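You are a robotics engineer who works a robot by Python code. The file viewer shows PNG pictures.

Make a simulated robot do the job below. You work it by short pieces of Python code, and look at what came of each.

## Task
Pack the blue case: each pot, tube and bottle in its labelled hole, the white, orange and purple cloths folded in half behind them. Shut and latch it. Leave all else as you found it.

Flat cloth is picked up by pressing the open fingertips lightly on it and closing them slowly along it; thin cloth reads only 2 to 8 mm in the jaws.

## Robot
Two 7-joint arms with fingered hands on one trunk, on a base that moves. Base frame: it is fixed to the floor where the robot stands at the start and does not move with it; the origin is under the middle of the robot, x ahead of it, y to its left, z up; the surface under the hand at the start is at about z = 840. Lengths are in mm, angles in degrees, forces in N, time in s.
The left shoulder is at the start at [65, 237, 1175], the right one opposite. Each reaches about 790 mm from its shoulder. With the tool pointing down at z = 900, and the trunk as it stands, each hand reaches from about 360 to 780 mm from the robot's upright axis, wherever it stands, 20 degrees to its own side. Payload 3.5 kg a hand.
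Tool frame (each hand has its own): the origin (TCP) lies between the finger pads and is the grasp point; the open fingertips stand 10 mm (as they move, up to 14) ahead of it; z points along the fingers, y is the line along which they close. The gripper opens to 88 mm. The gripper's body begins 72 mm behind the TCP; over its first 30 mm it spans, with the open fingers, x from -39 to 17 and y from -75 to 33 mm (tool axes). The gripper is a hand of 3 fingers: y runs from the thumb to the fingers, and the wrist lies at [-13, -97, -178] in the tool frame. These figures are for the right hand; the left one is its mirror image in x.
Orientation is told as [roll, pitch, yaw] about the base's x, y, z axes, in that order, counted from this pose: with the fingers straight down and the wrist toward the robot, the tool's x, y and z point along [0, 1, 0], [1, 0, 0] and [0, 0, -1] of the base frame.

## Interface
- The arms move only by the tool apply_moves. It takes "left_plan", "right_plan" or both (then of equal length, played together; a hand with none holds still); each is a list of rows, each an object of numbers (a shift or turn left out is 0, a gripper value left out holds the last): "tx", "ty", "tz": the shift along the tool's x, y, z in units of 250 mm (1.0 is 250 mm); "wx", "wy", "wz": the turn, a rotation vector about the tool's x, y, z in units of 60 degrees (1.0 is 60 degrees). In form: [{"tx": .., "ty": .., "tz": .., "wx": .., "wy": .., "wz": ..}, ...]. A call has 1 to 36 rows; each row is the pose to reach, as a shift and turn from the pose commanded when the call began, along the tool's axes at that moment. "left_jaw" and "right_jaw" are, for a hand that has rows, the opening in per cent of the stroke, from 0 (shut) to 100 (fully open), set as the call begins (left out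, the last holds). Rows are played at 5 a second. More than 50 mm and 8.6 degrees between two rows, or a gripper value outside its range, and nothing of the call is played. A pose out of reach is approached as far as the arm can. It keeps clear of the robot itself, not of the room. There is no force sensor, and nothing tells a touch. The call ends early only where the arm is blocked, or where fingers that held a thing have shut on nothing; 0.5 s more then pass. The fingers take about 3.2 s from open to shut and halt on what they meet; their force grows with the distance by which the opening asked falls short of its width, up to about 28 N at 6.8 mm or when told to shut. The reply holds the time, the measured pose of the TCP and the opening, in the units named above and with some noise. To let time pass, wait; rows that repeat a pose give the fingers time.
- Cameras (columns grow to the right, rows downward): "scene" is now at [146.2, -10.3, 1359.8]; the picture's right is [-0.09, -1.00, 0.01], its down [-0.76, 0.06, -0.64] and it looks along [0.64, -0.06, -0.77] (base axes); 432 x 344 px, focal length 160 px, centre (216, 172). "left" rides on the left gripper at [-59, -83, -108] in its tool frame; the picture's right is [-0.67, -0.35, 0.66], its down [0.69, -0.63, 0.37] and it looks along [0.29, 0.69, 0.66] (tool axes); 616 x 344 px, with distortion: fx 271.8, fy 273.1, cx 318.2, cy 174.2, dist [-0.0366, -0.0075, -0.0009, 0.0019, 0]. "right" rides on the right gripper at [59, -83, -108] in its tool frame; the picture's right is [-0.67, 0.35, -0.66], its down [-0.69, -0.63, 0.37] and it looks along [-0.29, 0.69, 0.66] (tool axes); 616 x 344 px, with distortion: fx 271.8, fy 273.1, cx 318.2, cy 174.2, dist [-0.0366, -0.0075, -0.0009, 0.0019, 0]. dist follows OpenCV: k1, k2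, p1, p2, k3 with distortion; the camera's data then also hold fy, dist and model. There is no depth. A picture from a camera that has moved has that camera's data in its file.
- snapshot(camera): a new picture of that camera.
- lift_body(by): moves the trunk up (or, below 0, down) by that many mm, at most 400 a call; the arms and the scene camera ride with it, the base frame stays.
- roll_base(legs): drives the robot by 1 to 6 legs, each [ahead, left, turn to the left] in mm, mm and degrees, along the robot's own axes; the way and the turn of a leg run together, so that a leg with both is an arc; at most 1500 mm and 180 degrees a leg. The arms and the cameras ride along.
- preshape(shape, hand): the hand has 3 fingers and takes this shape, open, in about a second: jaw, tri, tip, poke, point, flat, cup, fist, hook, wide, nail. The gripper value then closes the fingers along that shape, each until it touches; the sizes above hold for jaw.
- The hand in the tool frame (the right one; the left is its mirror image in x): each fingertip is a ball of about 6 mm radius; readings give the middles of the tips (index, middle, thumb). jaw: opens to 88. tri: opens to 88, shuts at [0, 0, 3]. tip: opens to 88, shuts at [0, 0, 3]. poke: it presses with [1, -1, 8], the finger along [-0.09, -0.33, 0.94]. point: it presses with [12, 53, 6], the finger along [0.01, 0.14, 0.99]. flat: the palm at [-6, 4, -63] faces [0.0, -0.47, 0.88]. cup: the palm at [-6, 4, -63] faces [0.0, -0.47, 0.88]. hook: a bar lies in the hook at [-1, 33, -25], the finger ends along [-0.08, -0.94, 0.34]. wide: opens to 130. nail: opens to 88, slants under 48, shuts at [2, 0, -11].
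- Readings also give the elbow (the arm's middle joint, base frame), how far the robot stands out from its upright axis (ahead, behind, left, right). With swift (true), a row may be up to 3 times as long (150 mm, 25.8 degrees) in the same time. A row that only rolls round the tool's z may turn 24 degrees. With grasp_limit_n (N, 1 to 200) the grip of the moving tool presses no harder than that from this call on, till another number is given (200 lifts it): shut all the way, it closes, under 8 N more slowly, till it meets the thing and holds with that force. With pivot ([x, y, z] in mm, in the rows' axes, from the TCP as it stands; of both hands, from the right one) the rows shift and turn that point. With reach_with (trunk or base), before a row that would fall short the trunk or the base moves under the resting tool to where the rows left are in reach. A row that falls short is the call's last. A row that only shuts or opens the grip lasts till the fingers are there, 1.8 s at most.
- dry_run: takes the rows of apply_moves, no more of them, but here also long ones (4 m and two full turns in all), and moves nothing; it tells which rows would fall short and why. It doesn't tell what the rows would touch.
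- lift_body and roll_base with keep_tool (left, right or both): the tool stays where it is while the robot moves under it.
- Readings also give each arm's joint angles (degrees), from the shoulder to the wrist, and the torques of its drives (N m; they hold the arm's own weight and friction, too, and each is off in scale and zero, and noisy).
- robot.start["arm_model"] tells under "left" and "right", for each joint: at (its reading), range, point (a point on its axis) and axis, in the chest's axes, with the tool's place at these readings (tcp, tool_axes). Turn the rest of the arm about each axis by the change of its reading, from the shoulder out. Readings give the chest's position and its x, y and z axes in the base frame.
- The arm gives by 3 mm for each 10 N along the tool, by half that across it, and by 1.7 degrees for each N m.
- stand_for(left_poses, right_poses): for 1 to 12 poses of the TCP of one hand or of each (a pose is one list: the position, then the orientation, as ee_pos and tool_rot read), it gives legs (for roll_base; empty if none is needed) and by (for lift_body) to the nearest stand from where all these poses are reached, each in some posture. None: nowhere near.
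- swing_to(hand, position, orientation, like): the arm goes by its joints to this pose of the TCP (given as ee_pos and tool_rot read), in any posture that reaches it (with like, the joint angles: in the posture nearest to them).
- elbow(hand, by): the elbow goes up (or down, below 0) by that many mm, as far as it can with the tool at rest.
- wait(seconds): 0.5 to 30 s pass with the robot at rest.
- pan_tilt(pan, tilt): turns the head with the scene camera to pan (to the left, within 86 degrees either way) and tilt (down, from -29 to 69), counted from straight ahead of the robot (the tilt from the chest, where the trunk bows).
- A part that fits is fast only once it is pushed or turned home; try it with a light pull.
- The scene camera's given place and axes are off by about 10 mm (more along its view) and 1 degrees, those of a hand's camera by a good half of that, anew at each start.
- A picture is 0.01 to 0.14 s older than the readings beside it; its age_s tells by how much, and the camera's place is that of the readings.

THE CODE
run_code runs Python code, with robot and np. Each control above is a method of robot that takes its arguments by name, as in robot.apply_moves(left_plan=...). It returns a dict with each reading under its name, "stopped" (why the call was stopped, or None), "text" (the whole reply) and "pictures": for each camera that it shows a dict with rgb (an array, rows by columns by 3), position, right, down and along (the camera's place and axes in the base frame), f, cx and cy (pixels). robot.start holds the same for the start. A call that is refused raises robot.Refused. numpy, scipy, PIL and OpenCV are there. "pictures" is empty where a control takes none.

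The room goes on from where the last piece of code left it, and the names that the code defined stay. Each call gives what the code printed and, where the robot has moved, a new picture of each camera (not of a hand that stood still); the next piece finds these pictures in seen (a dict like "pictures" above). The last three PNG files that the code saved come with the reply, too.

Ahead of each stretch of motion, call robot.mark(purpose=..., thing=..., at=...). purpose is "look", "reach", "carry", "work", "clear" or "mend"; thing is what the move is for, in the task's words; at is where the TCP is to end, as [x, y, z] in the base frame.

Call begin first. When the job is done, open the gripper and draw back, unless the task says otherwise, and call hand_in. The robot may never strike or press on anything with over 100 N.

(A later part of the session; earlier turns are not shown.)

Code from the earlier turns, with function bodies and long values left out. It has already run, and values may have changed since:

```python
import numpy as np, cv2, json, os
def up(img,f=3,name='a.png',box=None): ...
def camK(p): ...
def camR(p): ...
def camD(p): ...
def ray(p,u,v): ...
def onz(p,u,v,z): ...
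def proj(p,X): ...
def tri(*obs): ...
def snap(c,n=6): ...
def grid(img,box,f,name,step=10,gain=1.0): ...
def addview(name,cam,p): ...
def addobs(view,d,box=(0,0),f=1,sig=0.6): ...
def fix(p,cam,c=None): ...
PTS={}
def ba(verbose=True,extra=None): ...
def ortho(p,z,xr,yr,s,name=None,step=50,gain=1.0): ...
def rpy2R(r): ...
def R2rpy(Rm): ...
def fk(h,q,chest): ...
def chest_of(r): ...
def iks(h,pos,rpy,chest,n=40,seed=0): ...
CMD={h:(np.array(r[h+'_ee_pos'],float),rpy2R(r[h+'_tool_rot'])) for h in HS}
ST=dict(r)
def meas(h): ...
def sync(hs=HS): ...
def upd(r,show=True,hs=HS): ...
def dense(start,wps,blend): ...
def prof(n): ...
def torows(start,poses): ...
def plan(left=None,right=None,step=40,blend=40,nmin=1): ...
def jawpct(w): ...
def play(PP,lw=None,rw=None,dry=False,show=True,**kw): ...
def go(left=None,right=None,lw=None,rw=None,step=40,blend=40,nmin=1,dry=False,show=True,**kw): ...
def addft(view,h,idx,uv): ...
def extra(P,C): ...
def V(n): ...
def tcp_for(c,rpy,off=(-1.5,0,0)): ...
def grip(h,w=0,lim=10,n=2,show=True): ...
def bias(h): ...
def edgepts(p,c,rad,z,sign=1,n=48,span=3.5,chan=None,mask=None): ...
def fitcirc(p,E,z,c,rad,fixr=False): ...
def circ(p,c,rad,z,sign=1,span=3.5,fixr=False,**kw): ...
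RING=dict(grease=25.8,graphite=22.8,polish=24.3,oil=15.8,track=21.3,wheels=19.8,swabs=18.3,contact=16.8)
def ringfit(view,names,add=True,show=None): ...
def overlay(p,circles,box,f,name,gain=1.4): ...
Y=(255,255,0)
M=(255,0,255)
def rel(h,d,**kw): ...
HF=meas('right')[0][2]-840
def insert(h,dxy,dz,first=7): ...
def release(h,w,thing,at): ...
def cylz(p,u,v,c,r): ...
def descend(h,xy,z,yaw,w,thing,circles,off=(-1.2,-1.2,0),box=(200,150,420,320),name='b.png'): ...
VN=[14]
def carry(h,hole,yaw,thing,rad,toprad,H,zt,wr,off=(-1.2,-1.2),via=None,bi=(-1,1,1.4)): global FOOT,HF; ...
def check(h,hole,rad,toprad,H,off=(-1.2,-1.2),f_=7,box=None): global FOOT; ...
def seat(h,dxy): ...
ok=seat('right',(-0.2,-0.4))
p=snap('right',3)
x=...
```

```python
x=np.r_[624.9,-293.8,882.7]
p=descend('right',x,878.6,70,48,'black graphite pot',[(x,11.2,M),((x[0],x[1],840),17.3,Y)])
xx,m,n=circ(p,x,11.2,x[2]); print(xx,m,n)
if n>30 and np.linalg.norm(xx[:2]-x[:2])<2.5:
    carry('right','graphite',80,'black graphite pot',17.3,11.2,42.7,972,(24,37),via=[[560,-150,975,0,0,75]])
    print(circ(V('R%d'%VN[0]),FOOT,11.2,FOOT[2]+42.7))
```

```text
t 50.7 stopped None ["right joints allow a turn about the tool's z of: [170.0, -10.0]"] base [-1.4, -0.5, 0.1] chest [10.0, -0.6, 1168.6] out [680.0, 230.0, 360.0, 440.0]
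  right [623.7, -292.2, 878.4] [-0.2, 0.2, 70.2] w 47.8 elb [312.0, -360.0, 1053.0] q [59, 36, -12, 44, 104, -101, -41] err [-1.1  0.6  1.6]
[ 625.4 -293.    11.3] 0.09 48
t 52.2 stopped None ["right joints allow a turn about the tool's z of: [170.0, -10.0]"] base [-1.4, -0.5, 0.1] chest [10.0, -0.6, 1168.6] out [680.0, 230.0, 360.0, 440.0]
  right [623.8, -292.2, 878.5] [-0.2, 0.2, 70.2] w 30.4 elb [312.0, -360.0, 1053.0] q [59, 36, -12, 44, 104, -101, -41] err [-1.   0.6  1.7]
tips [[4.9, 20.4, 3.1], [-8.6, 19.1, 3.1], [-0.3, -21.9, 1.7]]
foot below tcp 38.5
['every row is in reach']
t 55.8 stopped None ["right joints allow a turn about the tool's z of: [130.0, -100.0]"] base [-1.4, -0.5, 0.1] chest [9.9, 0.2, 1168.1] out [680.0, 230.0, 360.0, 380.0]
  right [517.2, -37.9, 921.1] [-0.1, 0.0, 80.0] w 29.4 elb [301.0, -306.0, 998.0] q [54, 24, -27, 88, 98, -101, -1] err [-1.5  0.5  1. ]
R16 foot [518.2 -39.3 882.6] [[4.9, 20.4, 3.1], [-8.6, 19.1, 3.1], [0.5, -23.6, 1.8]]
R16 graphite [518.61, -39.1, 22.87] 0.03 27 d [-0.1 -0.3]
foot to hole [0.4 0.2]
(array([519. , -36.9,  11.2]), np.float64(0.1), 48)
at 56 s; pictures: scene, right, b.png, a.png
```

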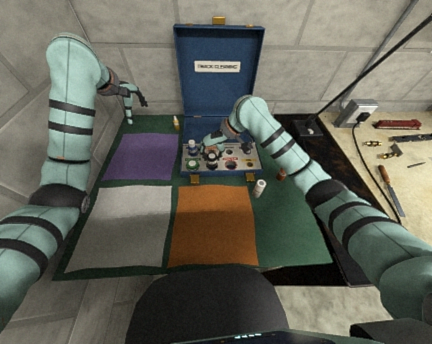

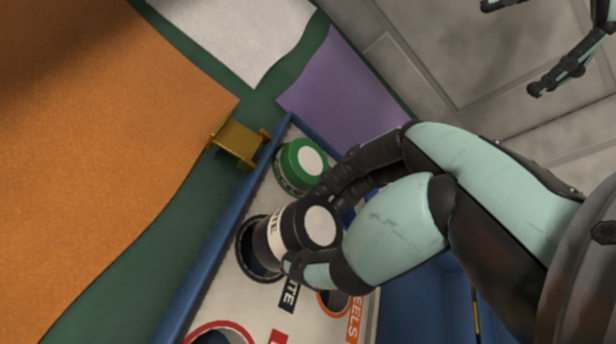

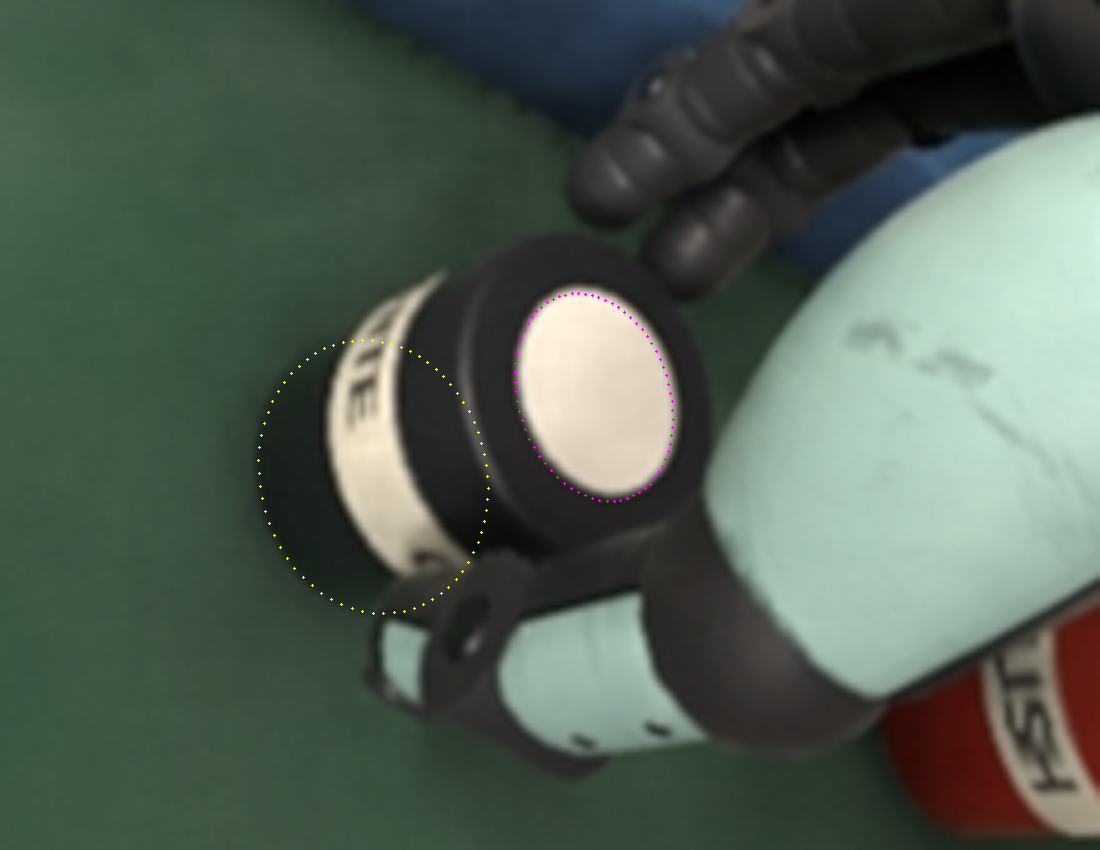

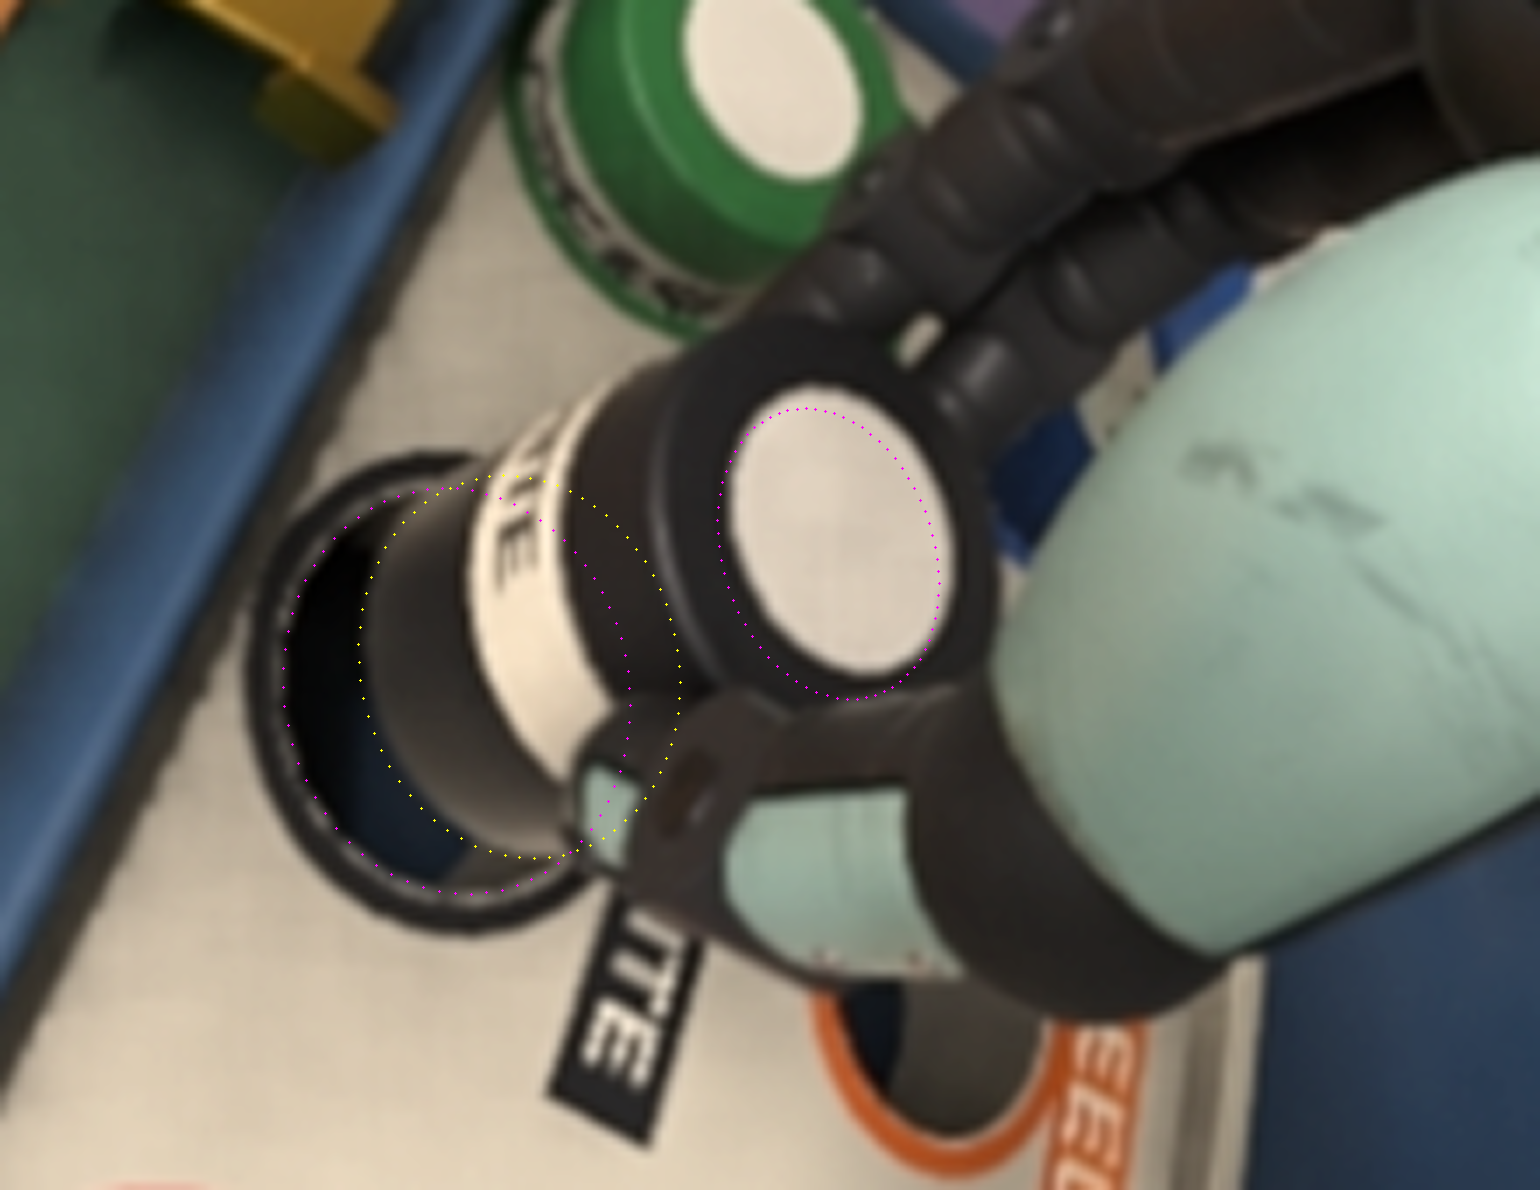

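```python
ok=seat('right',(0,-0.9))
p=snap('right',3); grid(p['rgb'],(200,150,420,320),4,'b.png',20,1.2)
def hover(h,x,z,yaw,w,thing,zt,circles,via=None,bi=(-1.1,.8,1.5),off=(-1.2,-1.2,0),box=(180,130,460,344)):
    c=CMD[h][0]; T=tcp_for([x[0],x[1],z],[0,0,yaw],off); T[:3]-=bi
    W=[[c[0],c[1],zt]]+(via or [])+[[T[0],T[1],zt,0,0,yaw],T]
    go(**{h:W},dry=True)
    robot.mark(purpose='reach',thing=thing,at=T[:3].tolist())
    go(**{h:W},blend=30,**{h[0]+'w':w})
    p=fix(snap(h),h); overlay(p,circles,box,5,'a.png',1.3); return p
if ok:
    c=CMD['right'][0]
    release('right',48,'black graphite pot',[c[0],c[1],970])
    x=PTS['t_orange']
    p=hover('right',x,945,35,48,'orange wheels bottle',975,[(x,10,M),((x[0],x[1],840),14.4,Y)])
    print(circ(p,x,10,x[2]))
```

```text
t 57.2 stopped None ["right joints allow a turn about the tool's z of: [120.0, -90.0]"] base [-1.4, -0.5, 0.1] chest [9.9, 0.2, 1168.3] out [680.0, 230.0, 360.0, 370.0]
  right [518.3, -39.0, 886.6] [-0.1, 0.0, 80.0] w 28.4 elb [289.0, -299.0, 981.0] q [50, 22, -27, 85, 94, -99, -6] err [-0.4  0.3  1.4]
extra err [ 1.1 -0.2  0.4] [[5.2, 18.4, 3.0], [-8.6, 19.1, 3.1], [0.8, -22.7, 3.5]]
released, width 46.8
['every row is in reach']
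t 61.3 stopped None ["right joints allow a turn about the tool's z of: [90.0, -100.0]"] base [-1.4, -0.5, 0.1] chest [9.2, -0.8, 1168.4] out [680.0, 230.0, 360.0, 550.0]
  right [465.7, -295.4, 945.1] [-0.2, 0.0, 35.2] w 48.2 elb [156.0, -472.0, 1001.0] q [23, 53, -1, 116, 95, -98, 26] err [-1.4 -0.5  1.6]
(array([ 466.2, -295.8,   10.1]), np.float64(0.08), 36)
at 61 s; pictures: scene, right, b.png, a.png
```

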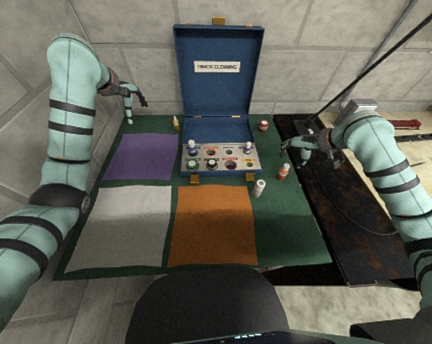

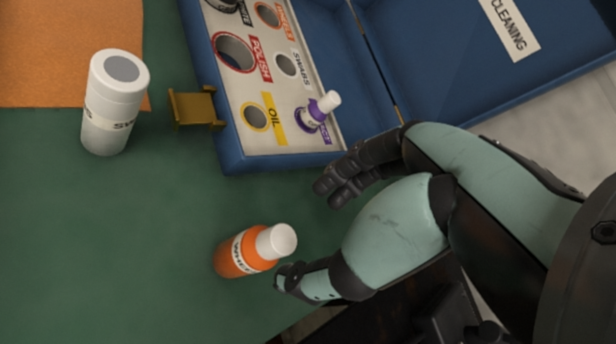

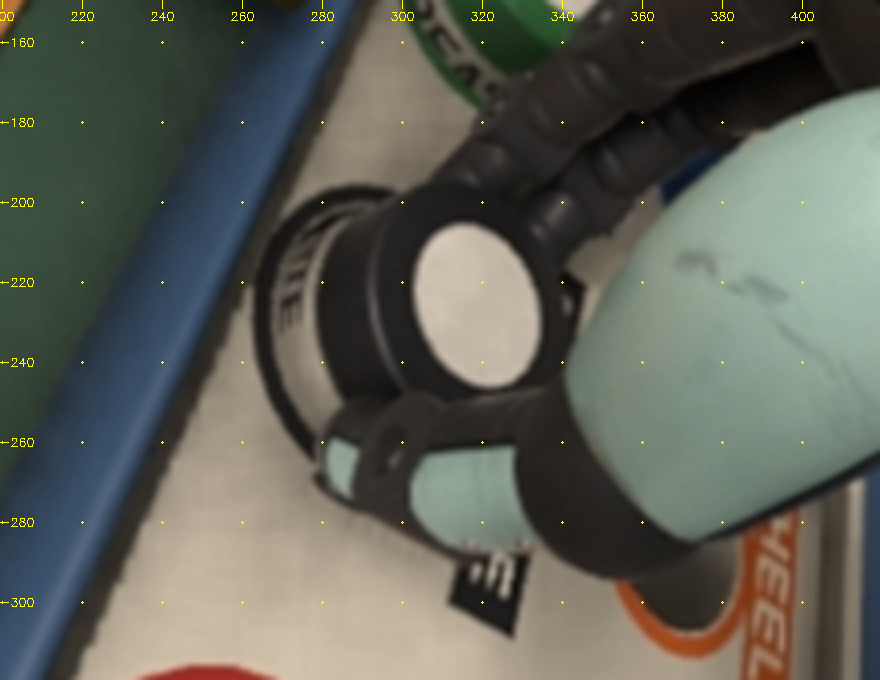

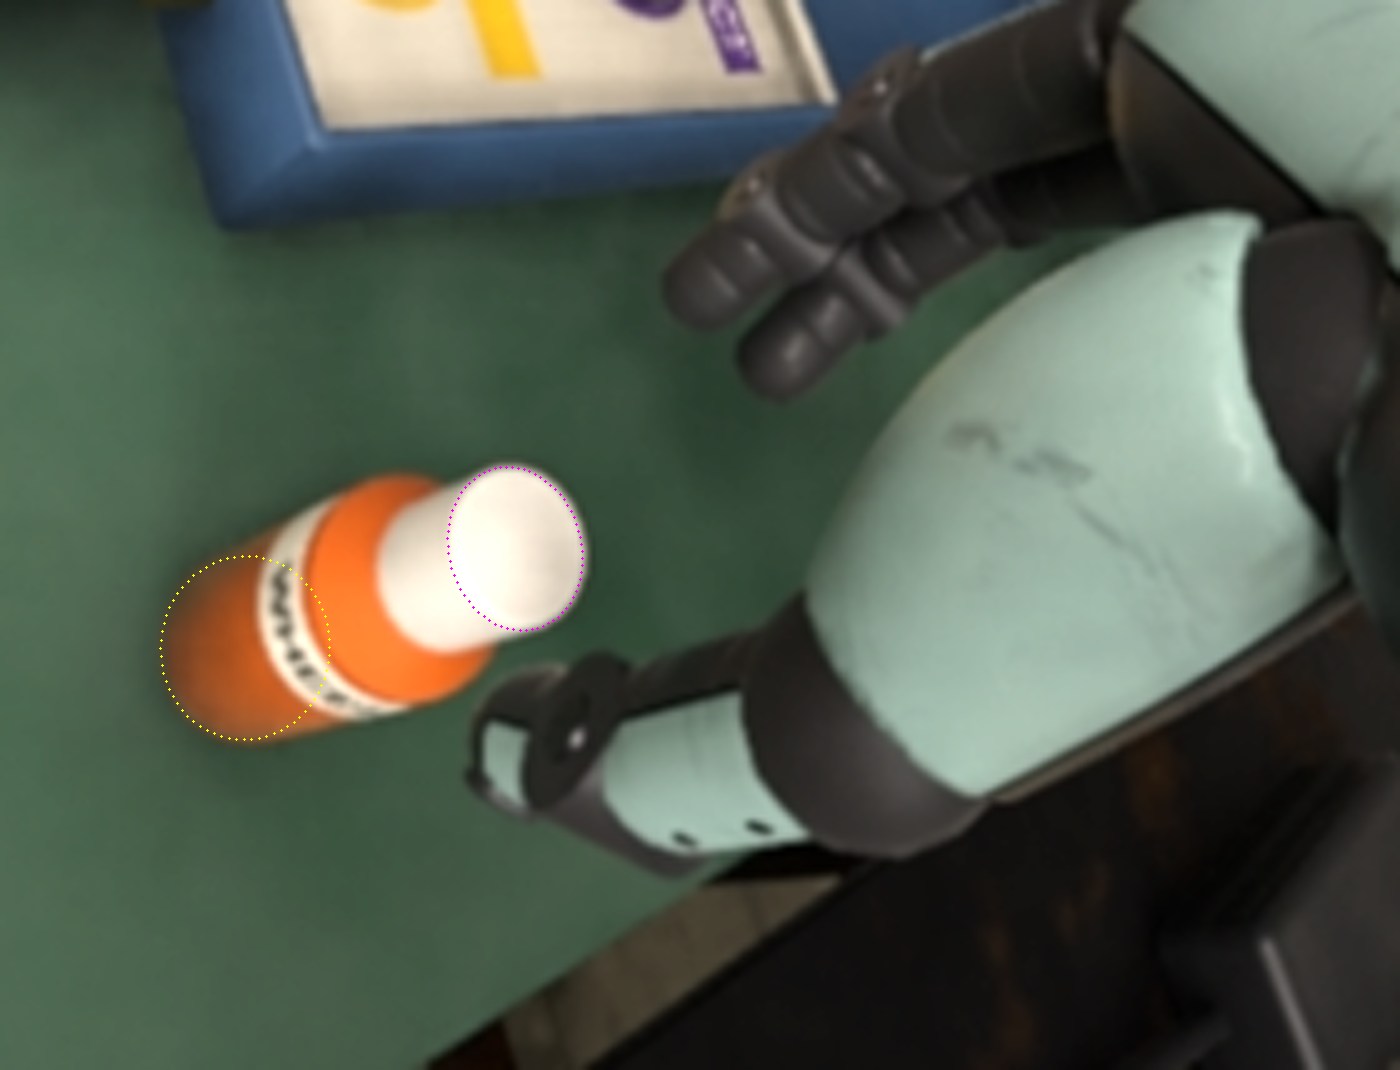

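```python
x=np.r_[466.0,-295.8,917]
print('label',[cylz(p,X/5+179.5,Y_/5+129.5,x,14.4) for X,Y_ in((258,610),(306,590))])
p=descend('right',x,886.5,35,43,'orange wheels bottle',[(x,10,M),((x[0],x[1],840),14.4,Y)],off=(-1.3,-.8,0))
def colour_at(p,X): 
    u,v=proj(p,X)[0].round().astype(int); return p['rgb'][v-1:v+2,u-1:u+2].reshape(-1,3).mean(0)
cl=colour_at(p,[x[0]-14,x[1],855]); print(cl)
if cl[0]>1.5*cl[1]:
    carry('right','wheels',35,'orange wheels bottle',14.4,10,77,985,(18,31))
```

```text
label [np.float64(874.2), np.float64(888.6)]
t 63.2 stopped None ["right joints allow a turn about the tool's z of: [140.0, -250.0]"] base [-1.4, -0.5, 0.1] chest [9.0, -0.8, 1168.4] out [680.0, 230.0, 360.0, 530.0]
  right [466.3, -293.0, 886.9] [-0.1, 0.0, 35.1] w 42.0 elb [138.0, -451.0, 966.0] q [18, 46, -2, 113, 86, -93, 18] err [-1.   0.7  2. ]
[108.9  50.2  18.6]
t 64.7 stopped None ["right joints allow a turn about the tool's z of: [140.0, -250.0]"] base [-1.4, -0.5, 0.1] chest [9.0, -0.8, 1168.4] out [680.0, 230.0, 360.0, 530.0]
  right [466.2, -293.0, 886.8] [-0.1, 0.0, 35.1] w 23.6 elb [138.0, -451.0, 966.0] q [18, 46, -2, 113, 86, -93, 18] err [-1.1  0.7  1.9]
tips [[4.9, 17.9, 3.2], [-9.8, 17.9, 3.1], [0.2, -19.3, 2.0]]
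foot below tcp 46.799999999999955
['every row is in reach']
t 67.7 stopped None ["right joints allow a turn about the tool's z of: [120.0, -80.0]"] base [-1.4, -0.5, 0.1] chest [9.9, 0.2, 1168.6] out [680.0, 230.0, 360.0, 370.0]
  right [585.6, -38.7, 929.5] [-0.2, 0.0, 35.1] w 24.0 elb [315.0, -293.9, 1015.0] q [58, 23, -33, 86, 68, -92, 40] err [-0.6  1.4  1.1]
R17 foot [585.4 -40.5 882.7] [[5.3, 16.3, 3.5], [-9.1, 17.4, 3.3], [0.2, -19.3, 2.0]]
R17 wheels [585.28, -41.52, 19.91] 0.03 32 d [ 0.4 -0.8]
foot to hole [-0.1 -1. ]
at 68 s; pictures: scene, right, b.png, a.png
```

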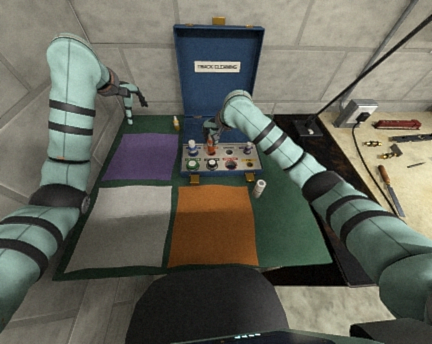

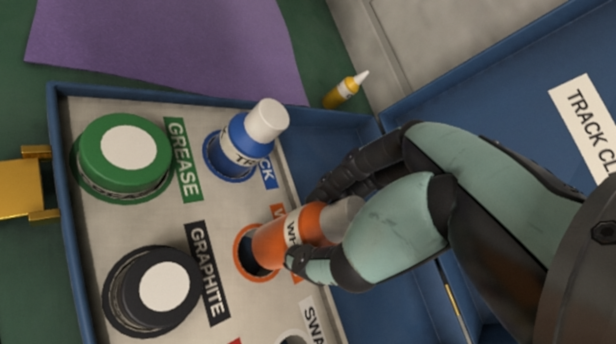

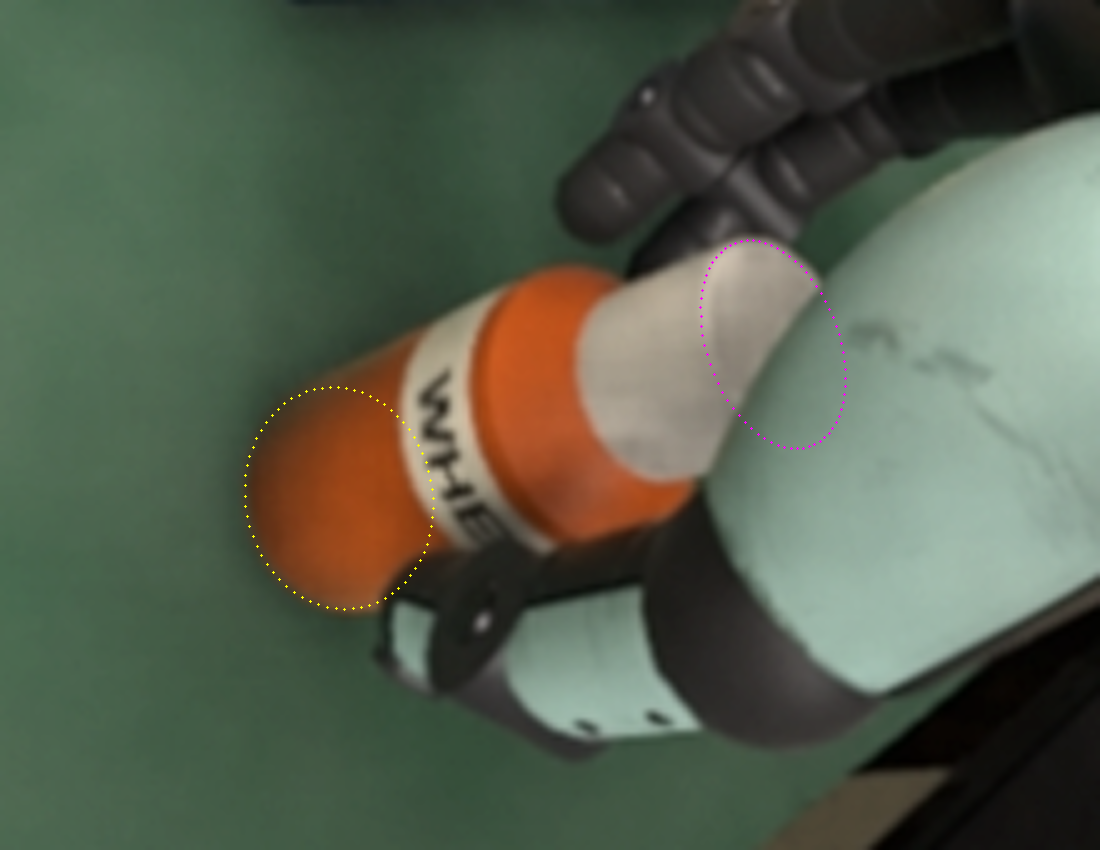

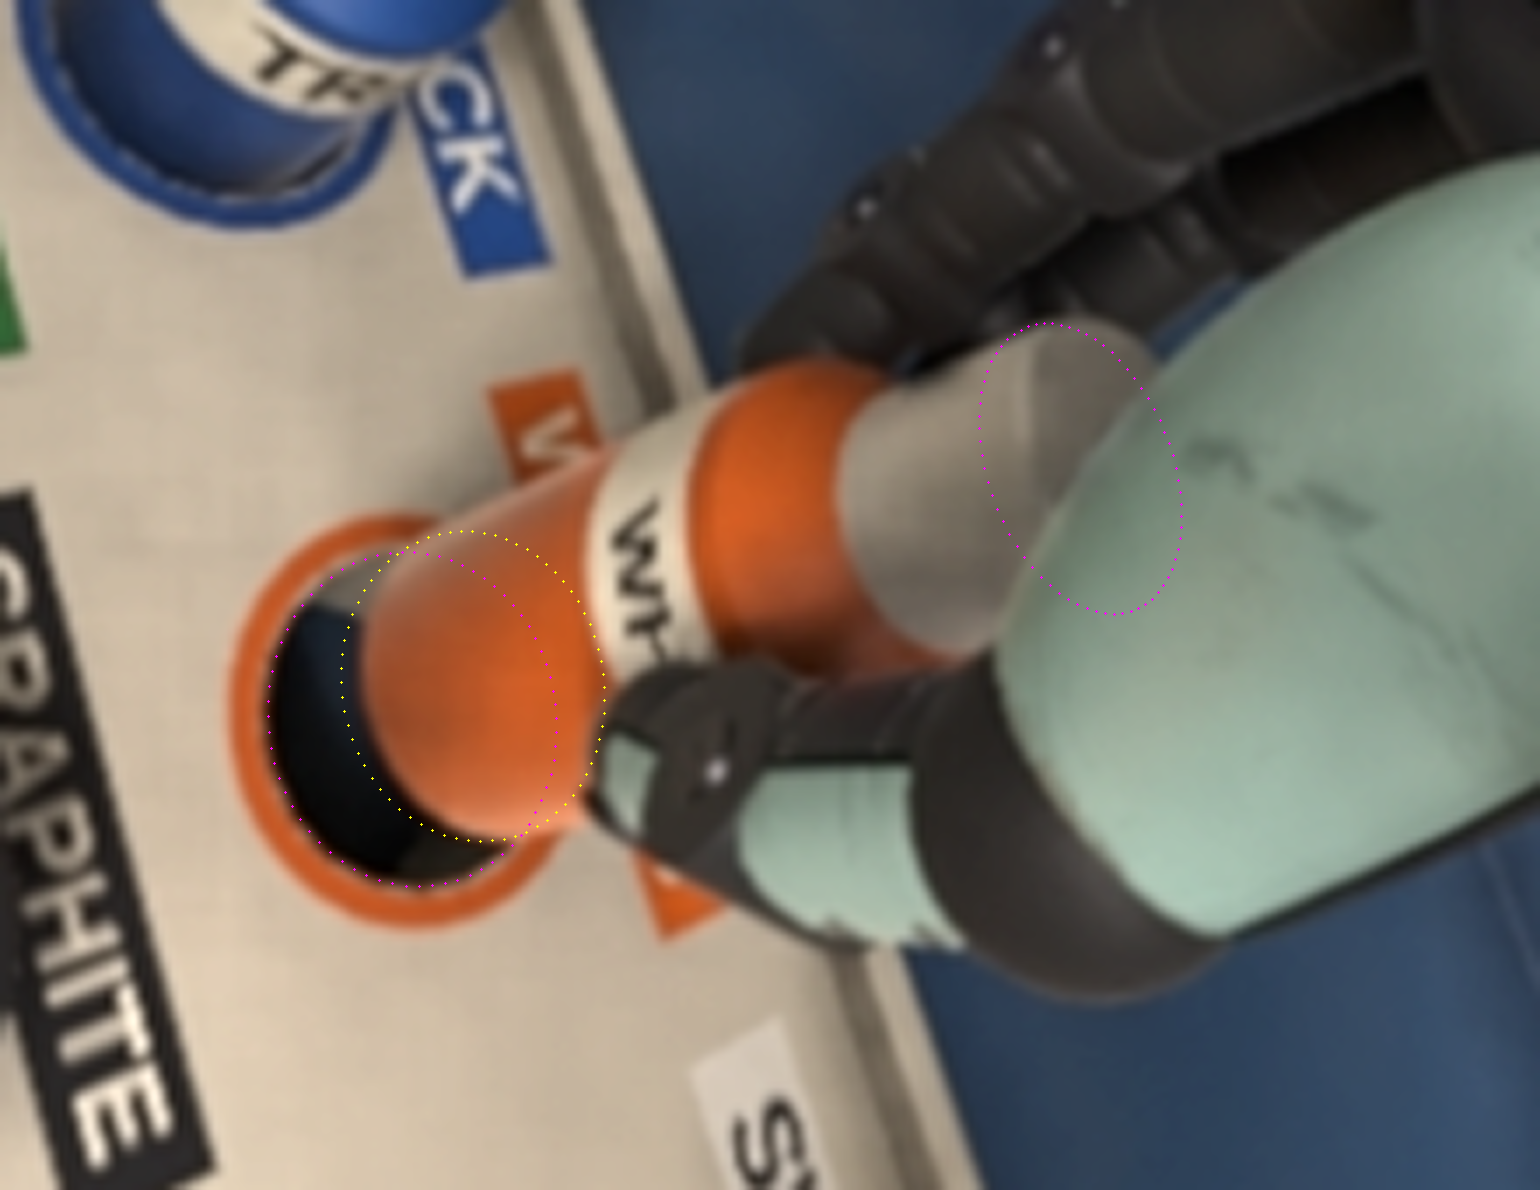

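```python
def footfit(h,rad,chan,sign=1,half=65,span=4):
    p=V(h[0].upper()+str(VN[0])); c=FOOT[:2].copy(); a0=np.arctan2(*(p['position'][:2]-c)[::-1])
    for sp in(span,2):
        E=edgepts(p,c,rad,FOOT[2],sign,n=120,span=sp,chan=chan); da=(E[:,3]-a0+np.pi)%(2*np.pi)-np.pi; E=E[np.abs(da)<np.radians(half)]
        x,m,n=fitcirc(p,E,FOOT[2],c,rad,fixr=True); c=x[:2]
    print('foot fit',c.round(2).tolist(),round(m,2),n,len(E),'shift',c-FOOT[:2]); return c
c=footfit('right',14.2,lambda im:im[...,0])
overlay(V('R17'),[(np.r_[c,FOOT[2]],14.2,Y)],(220,200,320,300),8,'a.png',1.3);
```

```text
foot fit [587.13, -40.68] 0.15 42 44 shift [ 1.7 -0.2]
at 68 s; pictures: a.png
```

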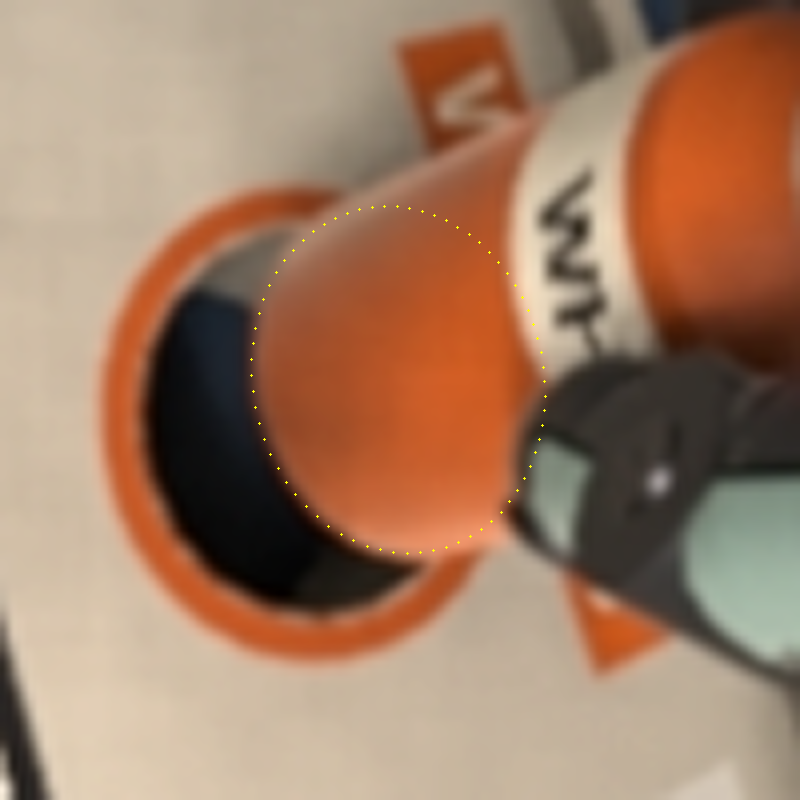

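```python
ok=seat('right',(-1.6,-0.8))
p=snap('right',3); grid(p['rgb'],(200,150,420,320),4,'b.png',20,1.2)
if ok:
    c=CMD['right'][0]
    release('right',43,'orange wheels bottle',[c[0],c[1],970])
    x=PTS['t_white']
    p=hover('right',x,948,35,43,'white swabs tube',975,[(x,13.2,M),(x,7.6,M),((x[0],x[1],840),12.9,Y)])
    print(circ(p,x,7.6,x[2],sign=-1,span=2.5))
```

```text
t 69.7 stopped None ["right joints allow a turn about the tool's z of: [120.0, -80.0]"] base [-1.4, -0.5, 0.1] chest [9.8, 0.3, 1168.6] out [680.0, 230.0, 360.0, 370.0]
  right [583.4, -39.7, 894.6] [-0.2, 0.0, 35.2] w 24.0 elb [305.0, -295.0, 999.0] q [55, 23, -34, 84, 64, -87, 37] err [-1.2  1.2  1.2]
extra err [-0.6 -0.2  0.1] [[5.3, 16.3, 3.5], [-9.1, 17.4, 3.3], [0.2, -19.3, 2.0]]
released, width 42.2
['every row is in reach']
t 74.1 stopped None ["right joints allow a turn about the tool's z of: [50.0, -140.0]"] base [-1.4, -0.5, 0.1] chest [9.3, -0.4, 1168.3] out [680.0, 230.0, 360.0, 530.0]
  right [400.5, -185.6, 947.4] [-0.1, 0.0, 35.2] w 42.4 elb [175.0, -456.0, 993.0] q [27, 51, -15, 136, 86, -104, 54] err [-1.3  0.   0.9]
(array([ 400.8, -186.4,    8. ]), np.float64(0.01), 48)
at 74 s; pictures: scene, right, b.png, a.png
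```

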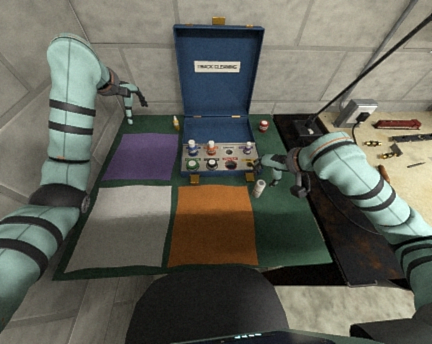

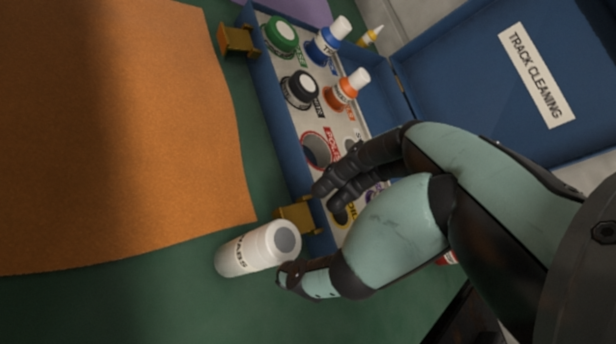

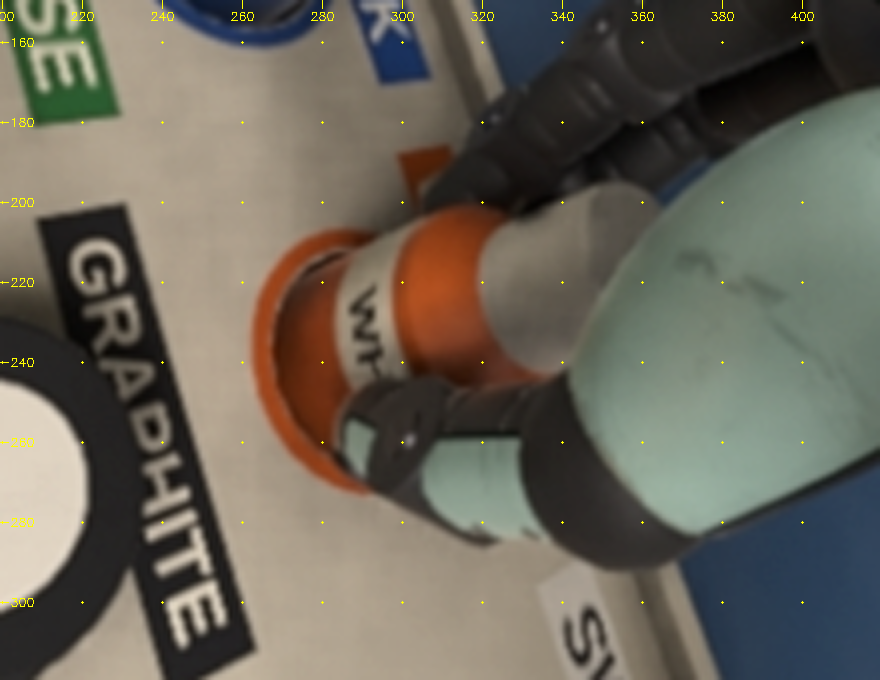

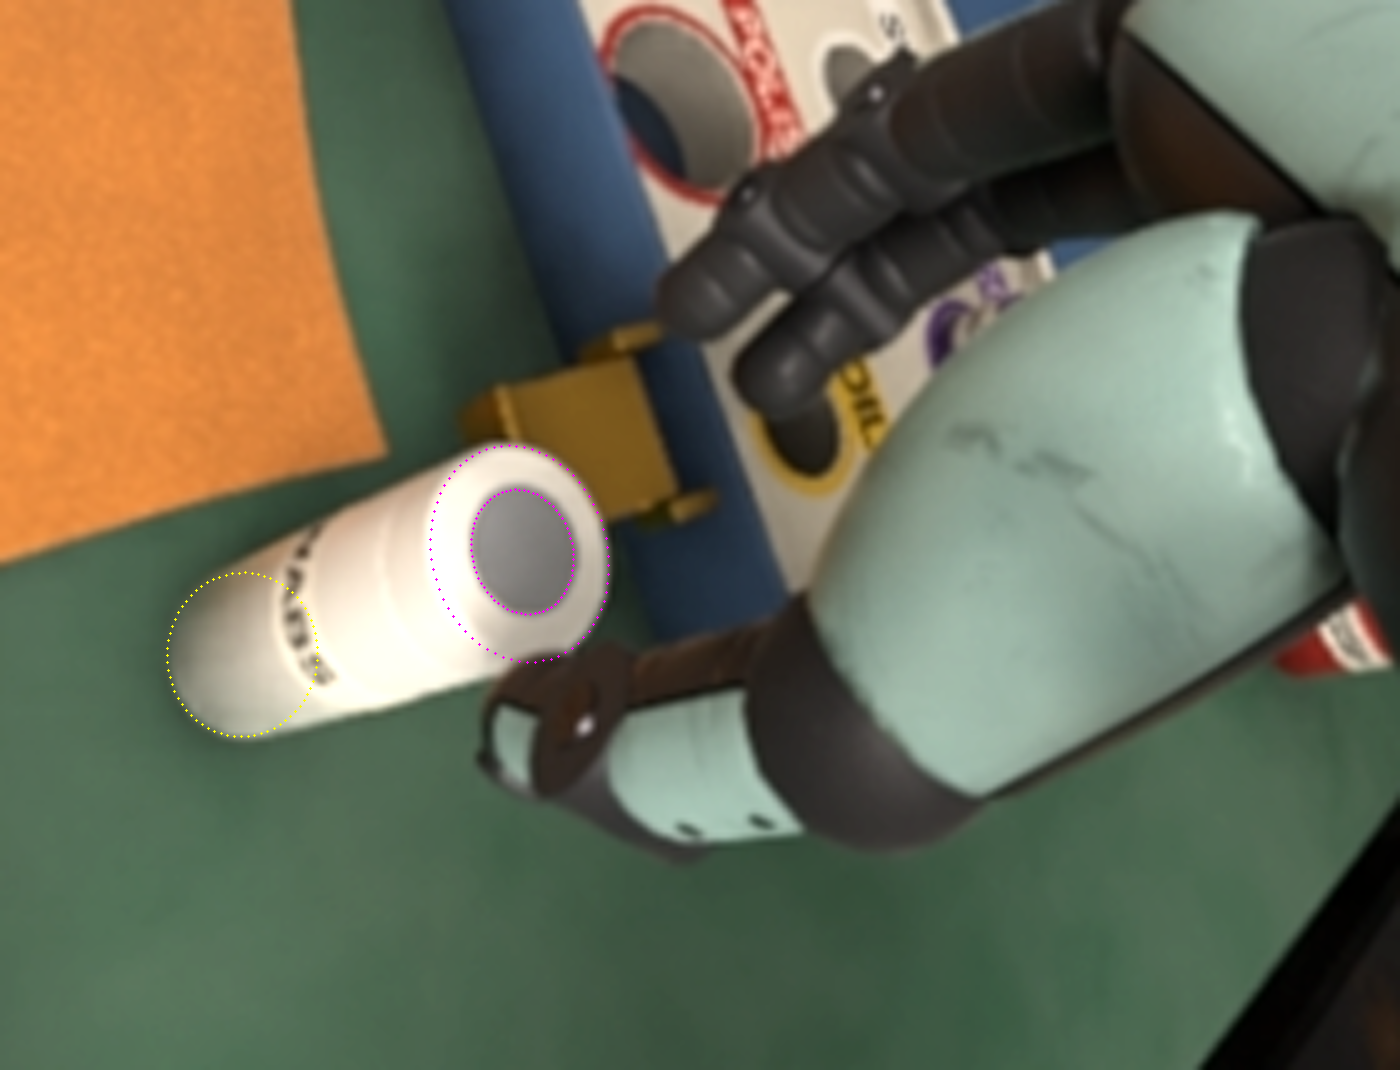

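```python
x=np.r_[400.7,-186.4,920]
p=descend('right',x,898,35,42,'white swabs tube',[(x,13.2,M),((x[0],x[1],840),12.9,Y)],off=(-1.3,-.8,0))
cl=colour_at(p,[x[0]-13,x[1],865]); print(cl)
if cl[0]>90 and cl[2]>70:
    carry('right','swabs',30,'white swabs tube',12.9,13.2,80,972,(15,29),off=(-1.4,-.8))
    footfit('right',12.9,lambda im:im[...,0])
```

```text
t 75.3 stopped None ["right joints allow a turn about the tool's z of: [60.0, -280.0]"] base [-1.4, -0.5, 0.1] chest [8.9, -0.5, 1168.2] out [680.0, 230.0, 360.0, 520.0]
  right [400.8, -185.2, 898.7] [-0.1, 0.0, 35.1] w 42.0 elb [146.0, -441.0, 960.0] q [20, 45, -17, 133, 76, -99, 45] err [-1.1 -0.3  1.6]
[143.6 136.  122.6]
t 77.2 stopped None ["right joints allow a turn about the tool's z of: [60.0, -280.0]"] base [-1.4, -0.5, 0.1] chest [9.0, -0.5, 1168.2] out [680.0, 230.0, 360.0, 520.0]
  right [400.8, -185.2, 898.8] [-0.1, 0.0, 35.1] w 18.4 elb [147.0, -441.0, 960.0] q [20, 46, -17, 133, 76, -99, 45] err [-1.1 -0.3  1.7]
tips [[6.1, 14.2, 3.3], [-9.2, 13.6, 3.6], [0.3, -18.8, 1.8]]
foot below tcp 58.799999999999955
['every row is in reach']
t 79.4 stopped None ["right joints allow a turn about the tool's z of: [120.0, -90.0]"] base [-1.4, -0.5, 0.1] chest [9.7, -0.3, 1168.3] out [680.0, 230.0, 360.0, 420.0]
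  right [582.1, -112.0, 941.6] [0.1, 0.0, 30.1] w 18.4 elb [297.0, -340.0, 1010.0] q [53, 31, -26, 93, 72, -97, 42] err [-1.6  0.2  1.2]
R18 foot [ 582.1 -113.5  882.8] [[4.4, 12.9, 3.8], [-10.1, 13.4, 2.3], [0.6, -19.2, 3.4]]
R18 swabs [583.01, -113.64, 18.56] 0.08 33 d [ 0.3 -0.9]
foot to hole [ 0.9 -0.1]
foot fit [582.5, -114.59] 0.12 43 43 shift [ 0.4 -1.1]
at 79 s; pictures: scene, right, b.png, a.png
```

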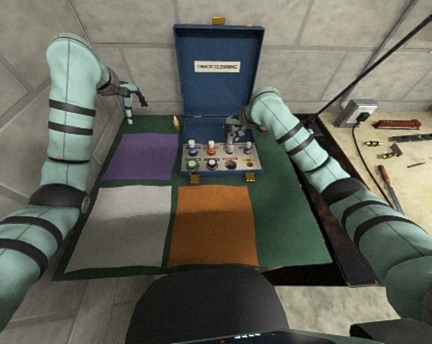

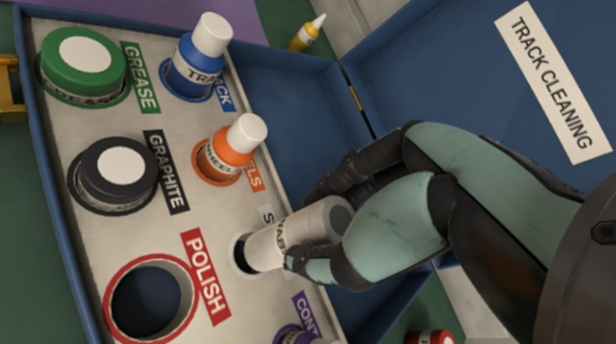

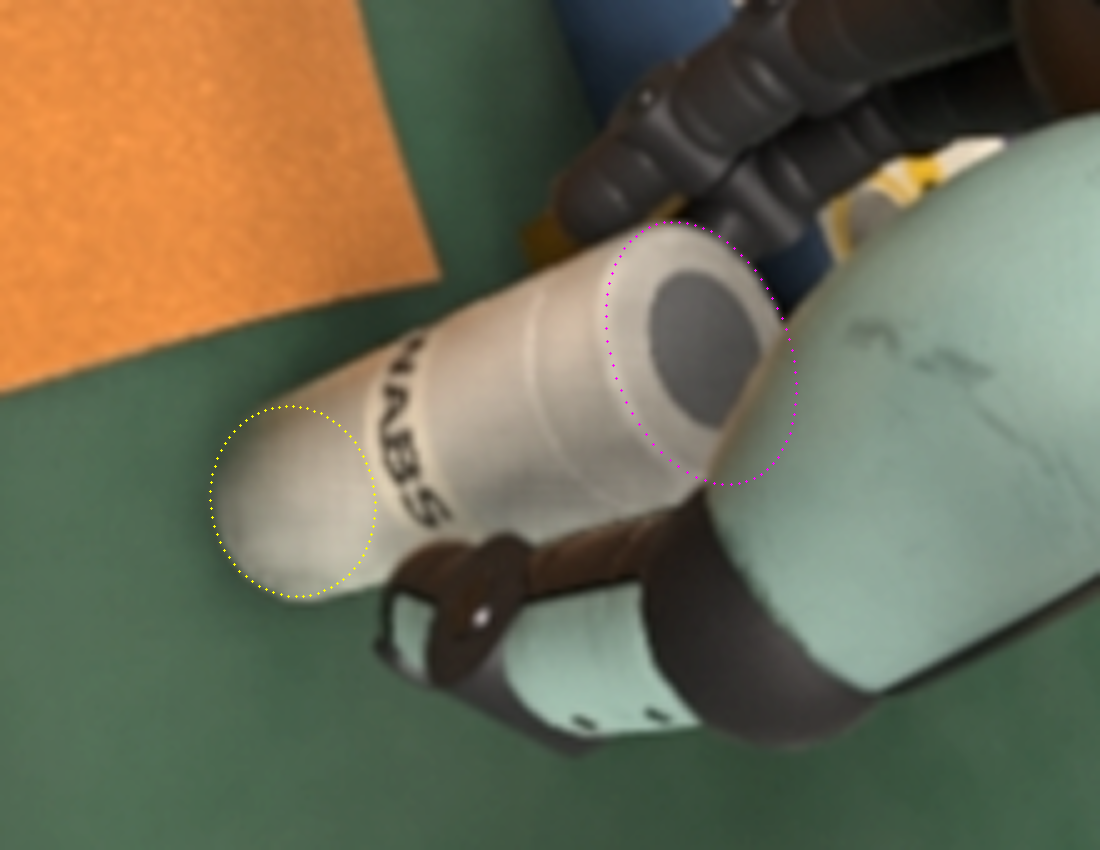

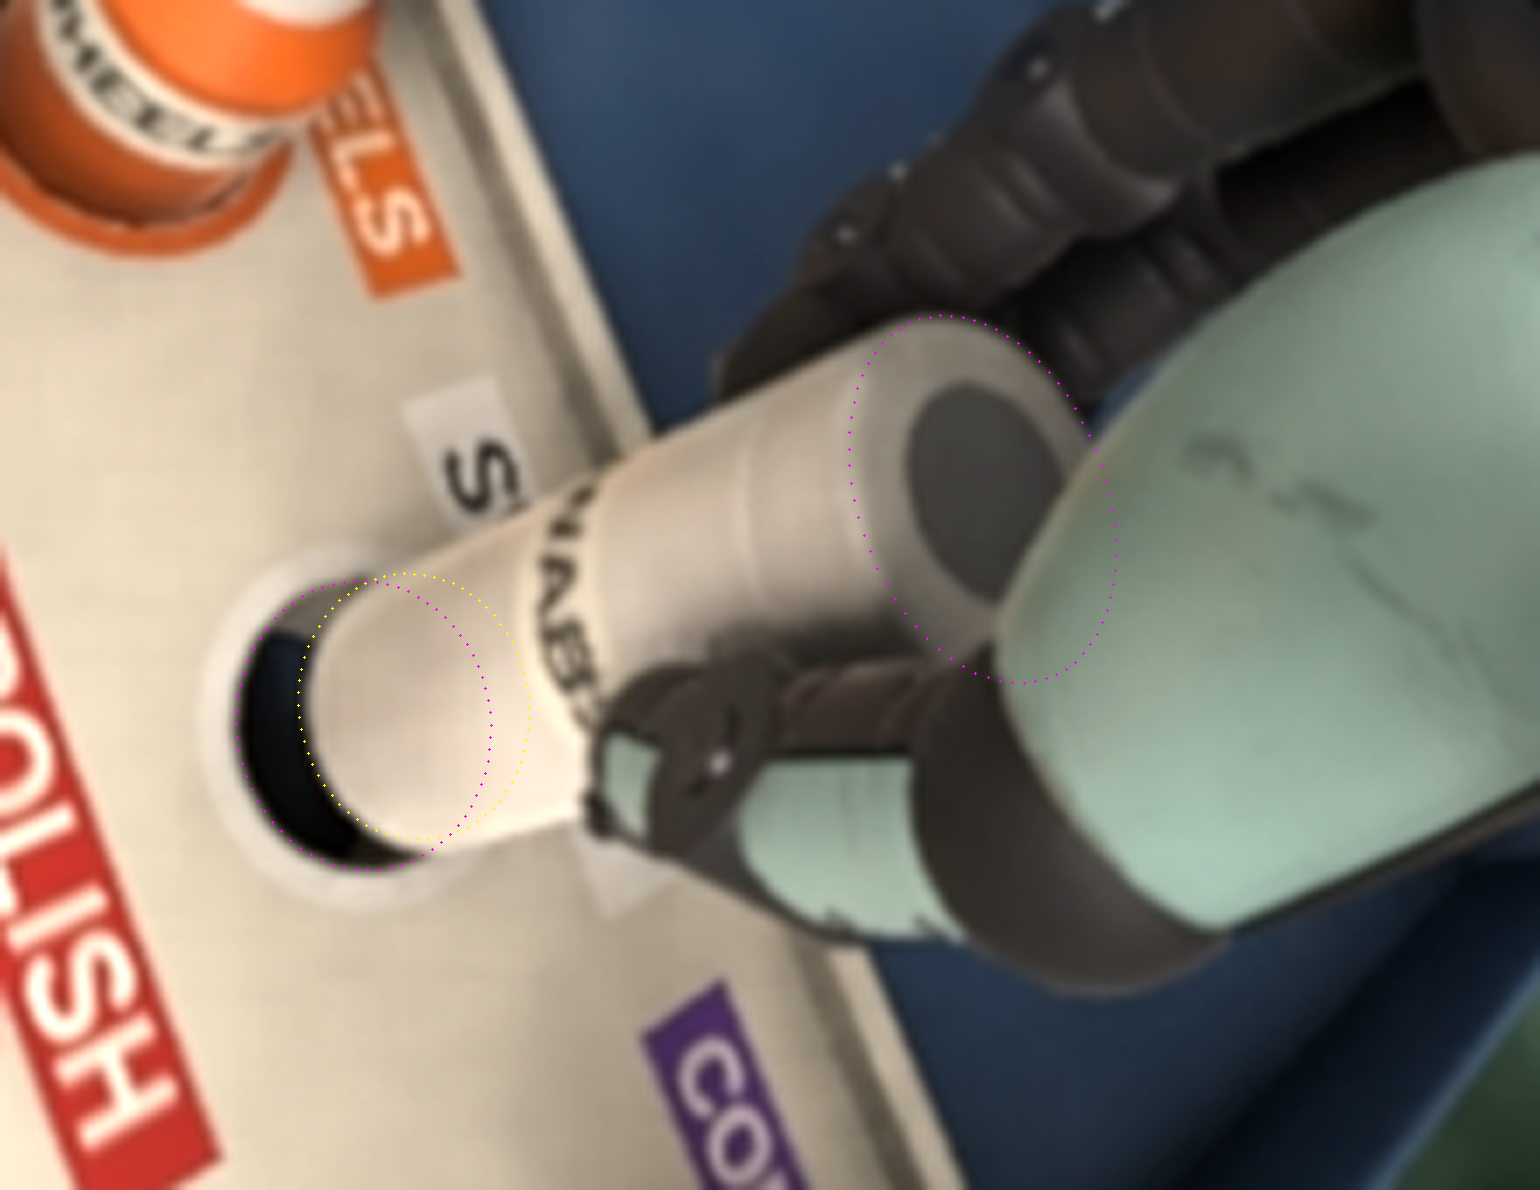

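```python
ok=seat('right',(0.6,0.95))
p=snap('right',3); grid(p['rgb'],(200,150,420,320),4,'b.png',20,1.2)
if ok:
    c=CMD['right'][0]
    release('right',44,'white swabs tube',[c[0],c[1],970])
    for yaw in(0,20):
        go(right=[[c[0],c[1],975],[742,-299,960,0,0,yaw],[742,-299,881,0,0,yaw]],dry=True)
    go(left=[[771,107,960,0,0,-15],[771,107,880,0,0,-15]],dry=True)
    print(robot.stand_for(left_poses=[[771,107,880,0,0,-15],[771,107,960,0,0,-15],[514,-183,890,0,0,-60]],right_poses=[[742,-299,881,0,0,0],[742,-299,950,0,0,0],[516,-111,888,0,0,80]])['text'])
    print(robot.stand_for(right_poses=[[742,-299,881,0,0,0],[742,-299,950,0,0,0]])['text'])
    print(robot.stand_for(left_poses=[[771,107,880,0,0,-15]])['text'])
```

```text
t 81.2 stopped None ["right joints allow a turn about the tool's z of: [130.0, -90.0]"] base [-1.4, -0.5, 0.1] chest [9.8, 0.0, 1168.3] out [680.0, 230.0, 360.0, 410.0]
  right [583.0, -111.0, 906.7] [0.1, 0.0, 30.1] w 18.4 elb [287.0, -338.0, 995.0] q [50, 30, -28, 91, 68, -91, 39] err [-1.3  0.2  1.4]
extra err [0.3 0.  0.2] [[4.4, 12.9, 3.8], [-9.3, 13.7, 2.1], [0.8, -19.3, 3.0]]
released, width 43.6
['every row is in reach']
['right hand would fall short: row 9, 10, 11 (row 9: the arm is stretched; short by 25.0 mm and 0.0 degrees; the last pose is in reach with the trunk moved by -150.0 mm; with reach_with the robot looks for a place from which the rows are in reach)']
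['left hand would fall short: row 6, 7, 8, 9 (row 6: the arm is stretched; short by 30.0 mm and 0.0 degrees; the last pose is in reach with the trunk moved by -200.0 mm; with reach_with the robot looks for a place from which the rows are in reach)']
legs: [[75.0, -75.0, 0.0]]
by: -100.0
legs: [[75.0, -75.0, 0.0]]
by: -100.0
legs: [[75.0, 0.0, 0.0], [0.0, 0.0, -15.0]]
by: -100.0
at 83 s; pictures: scene, right, b.png
```

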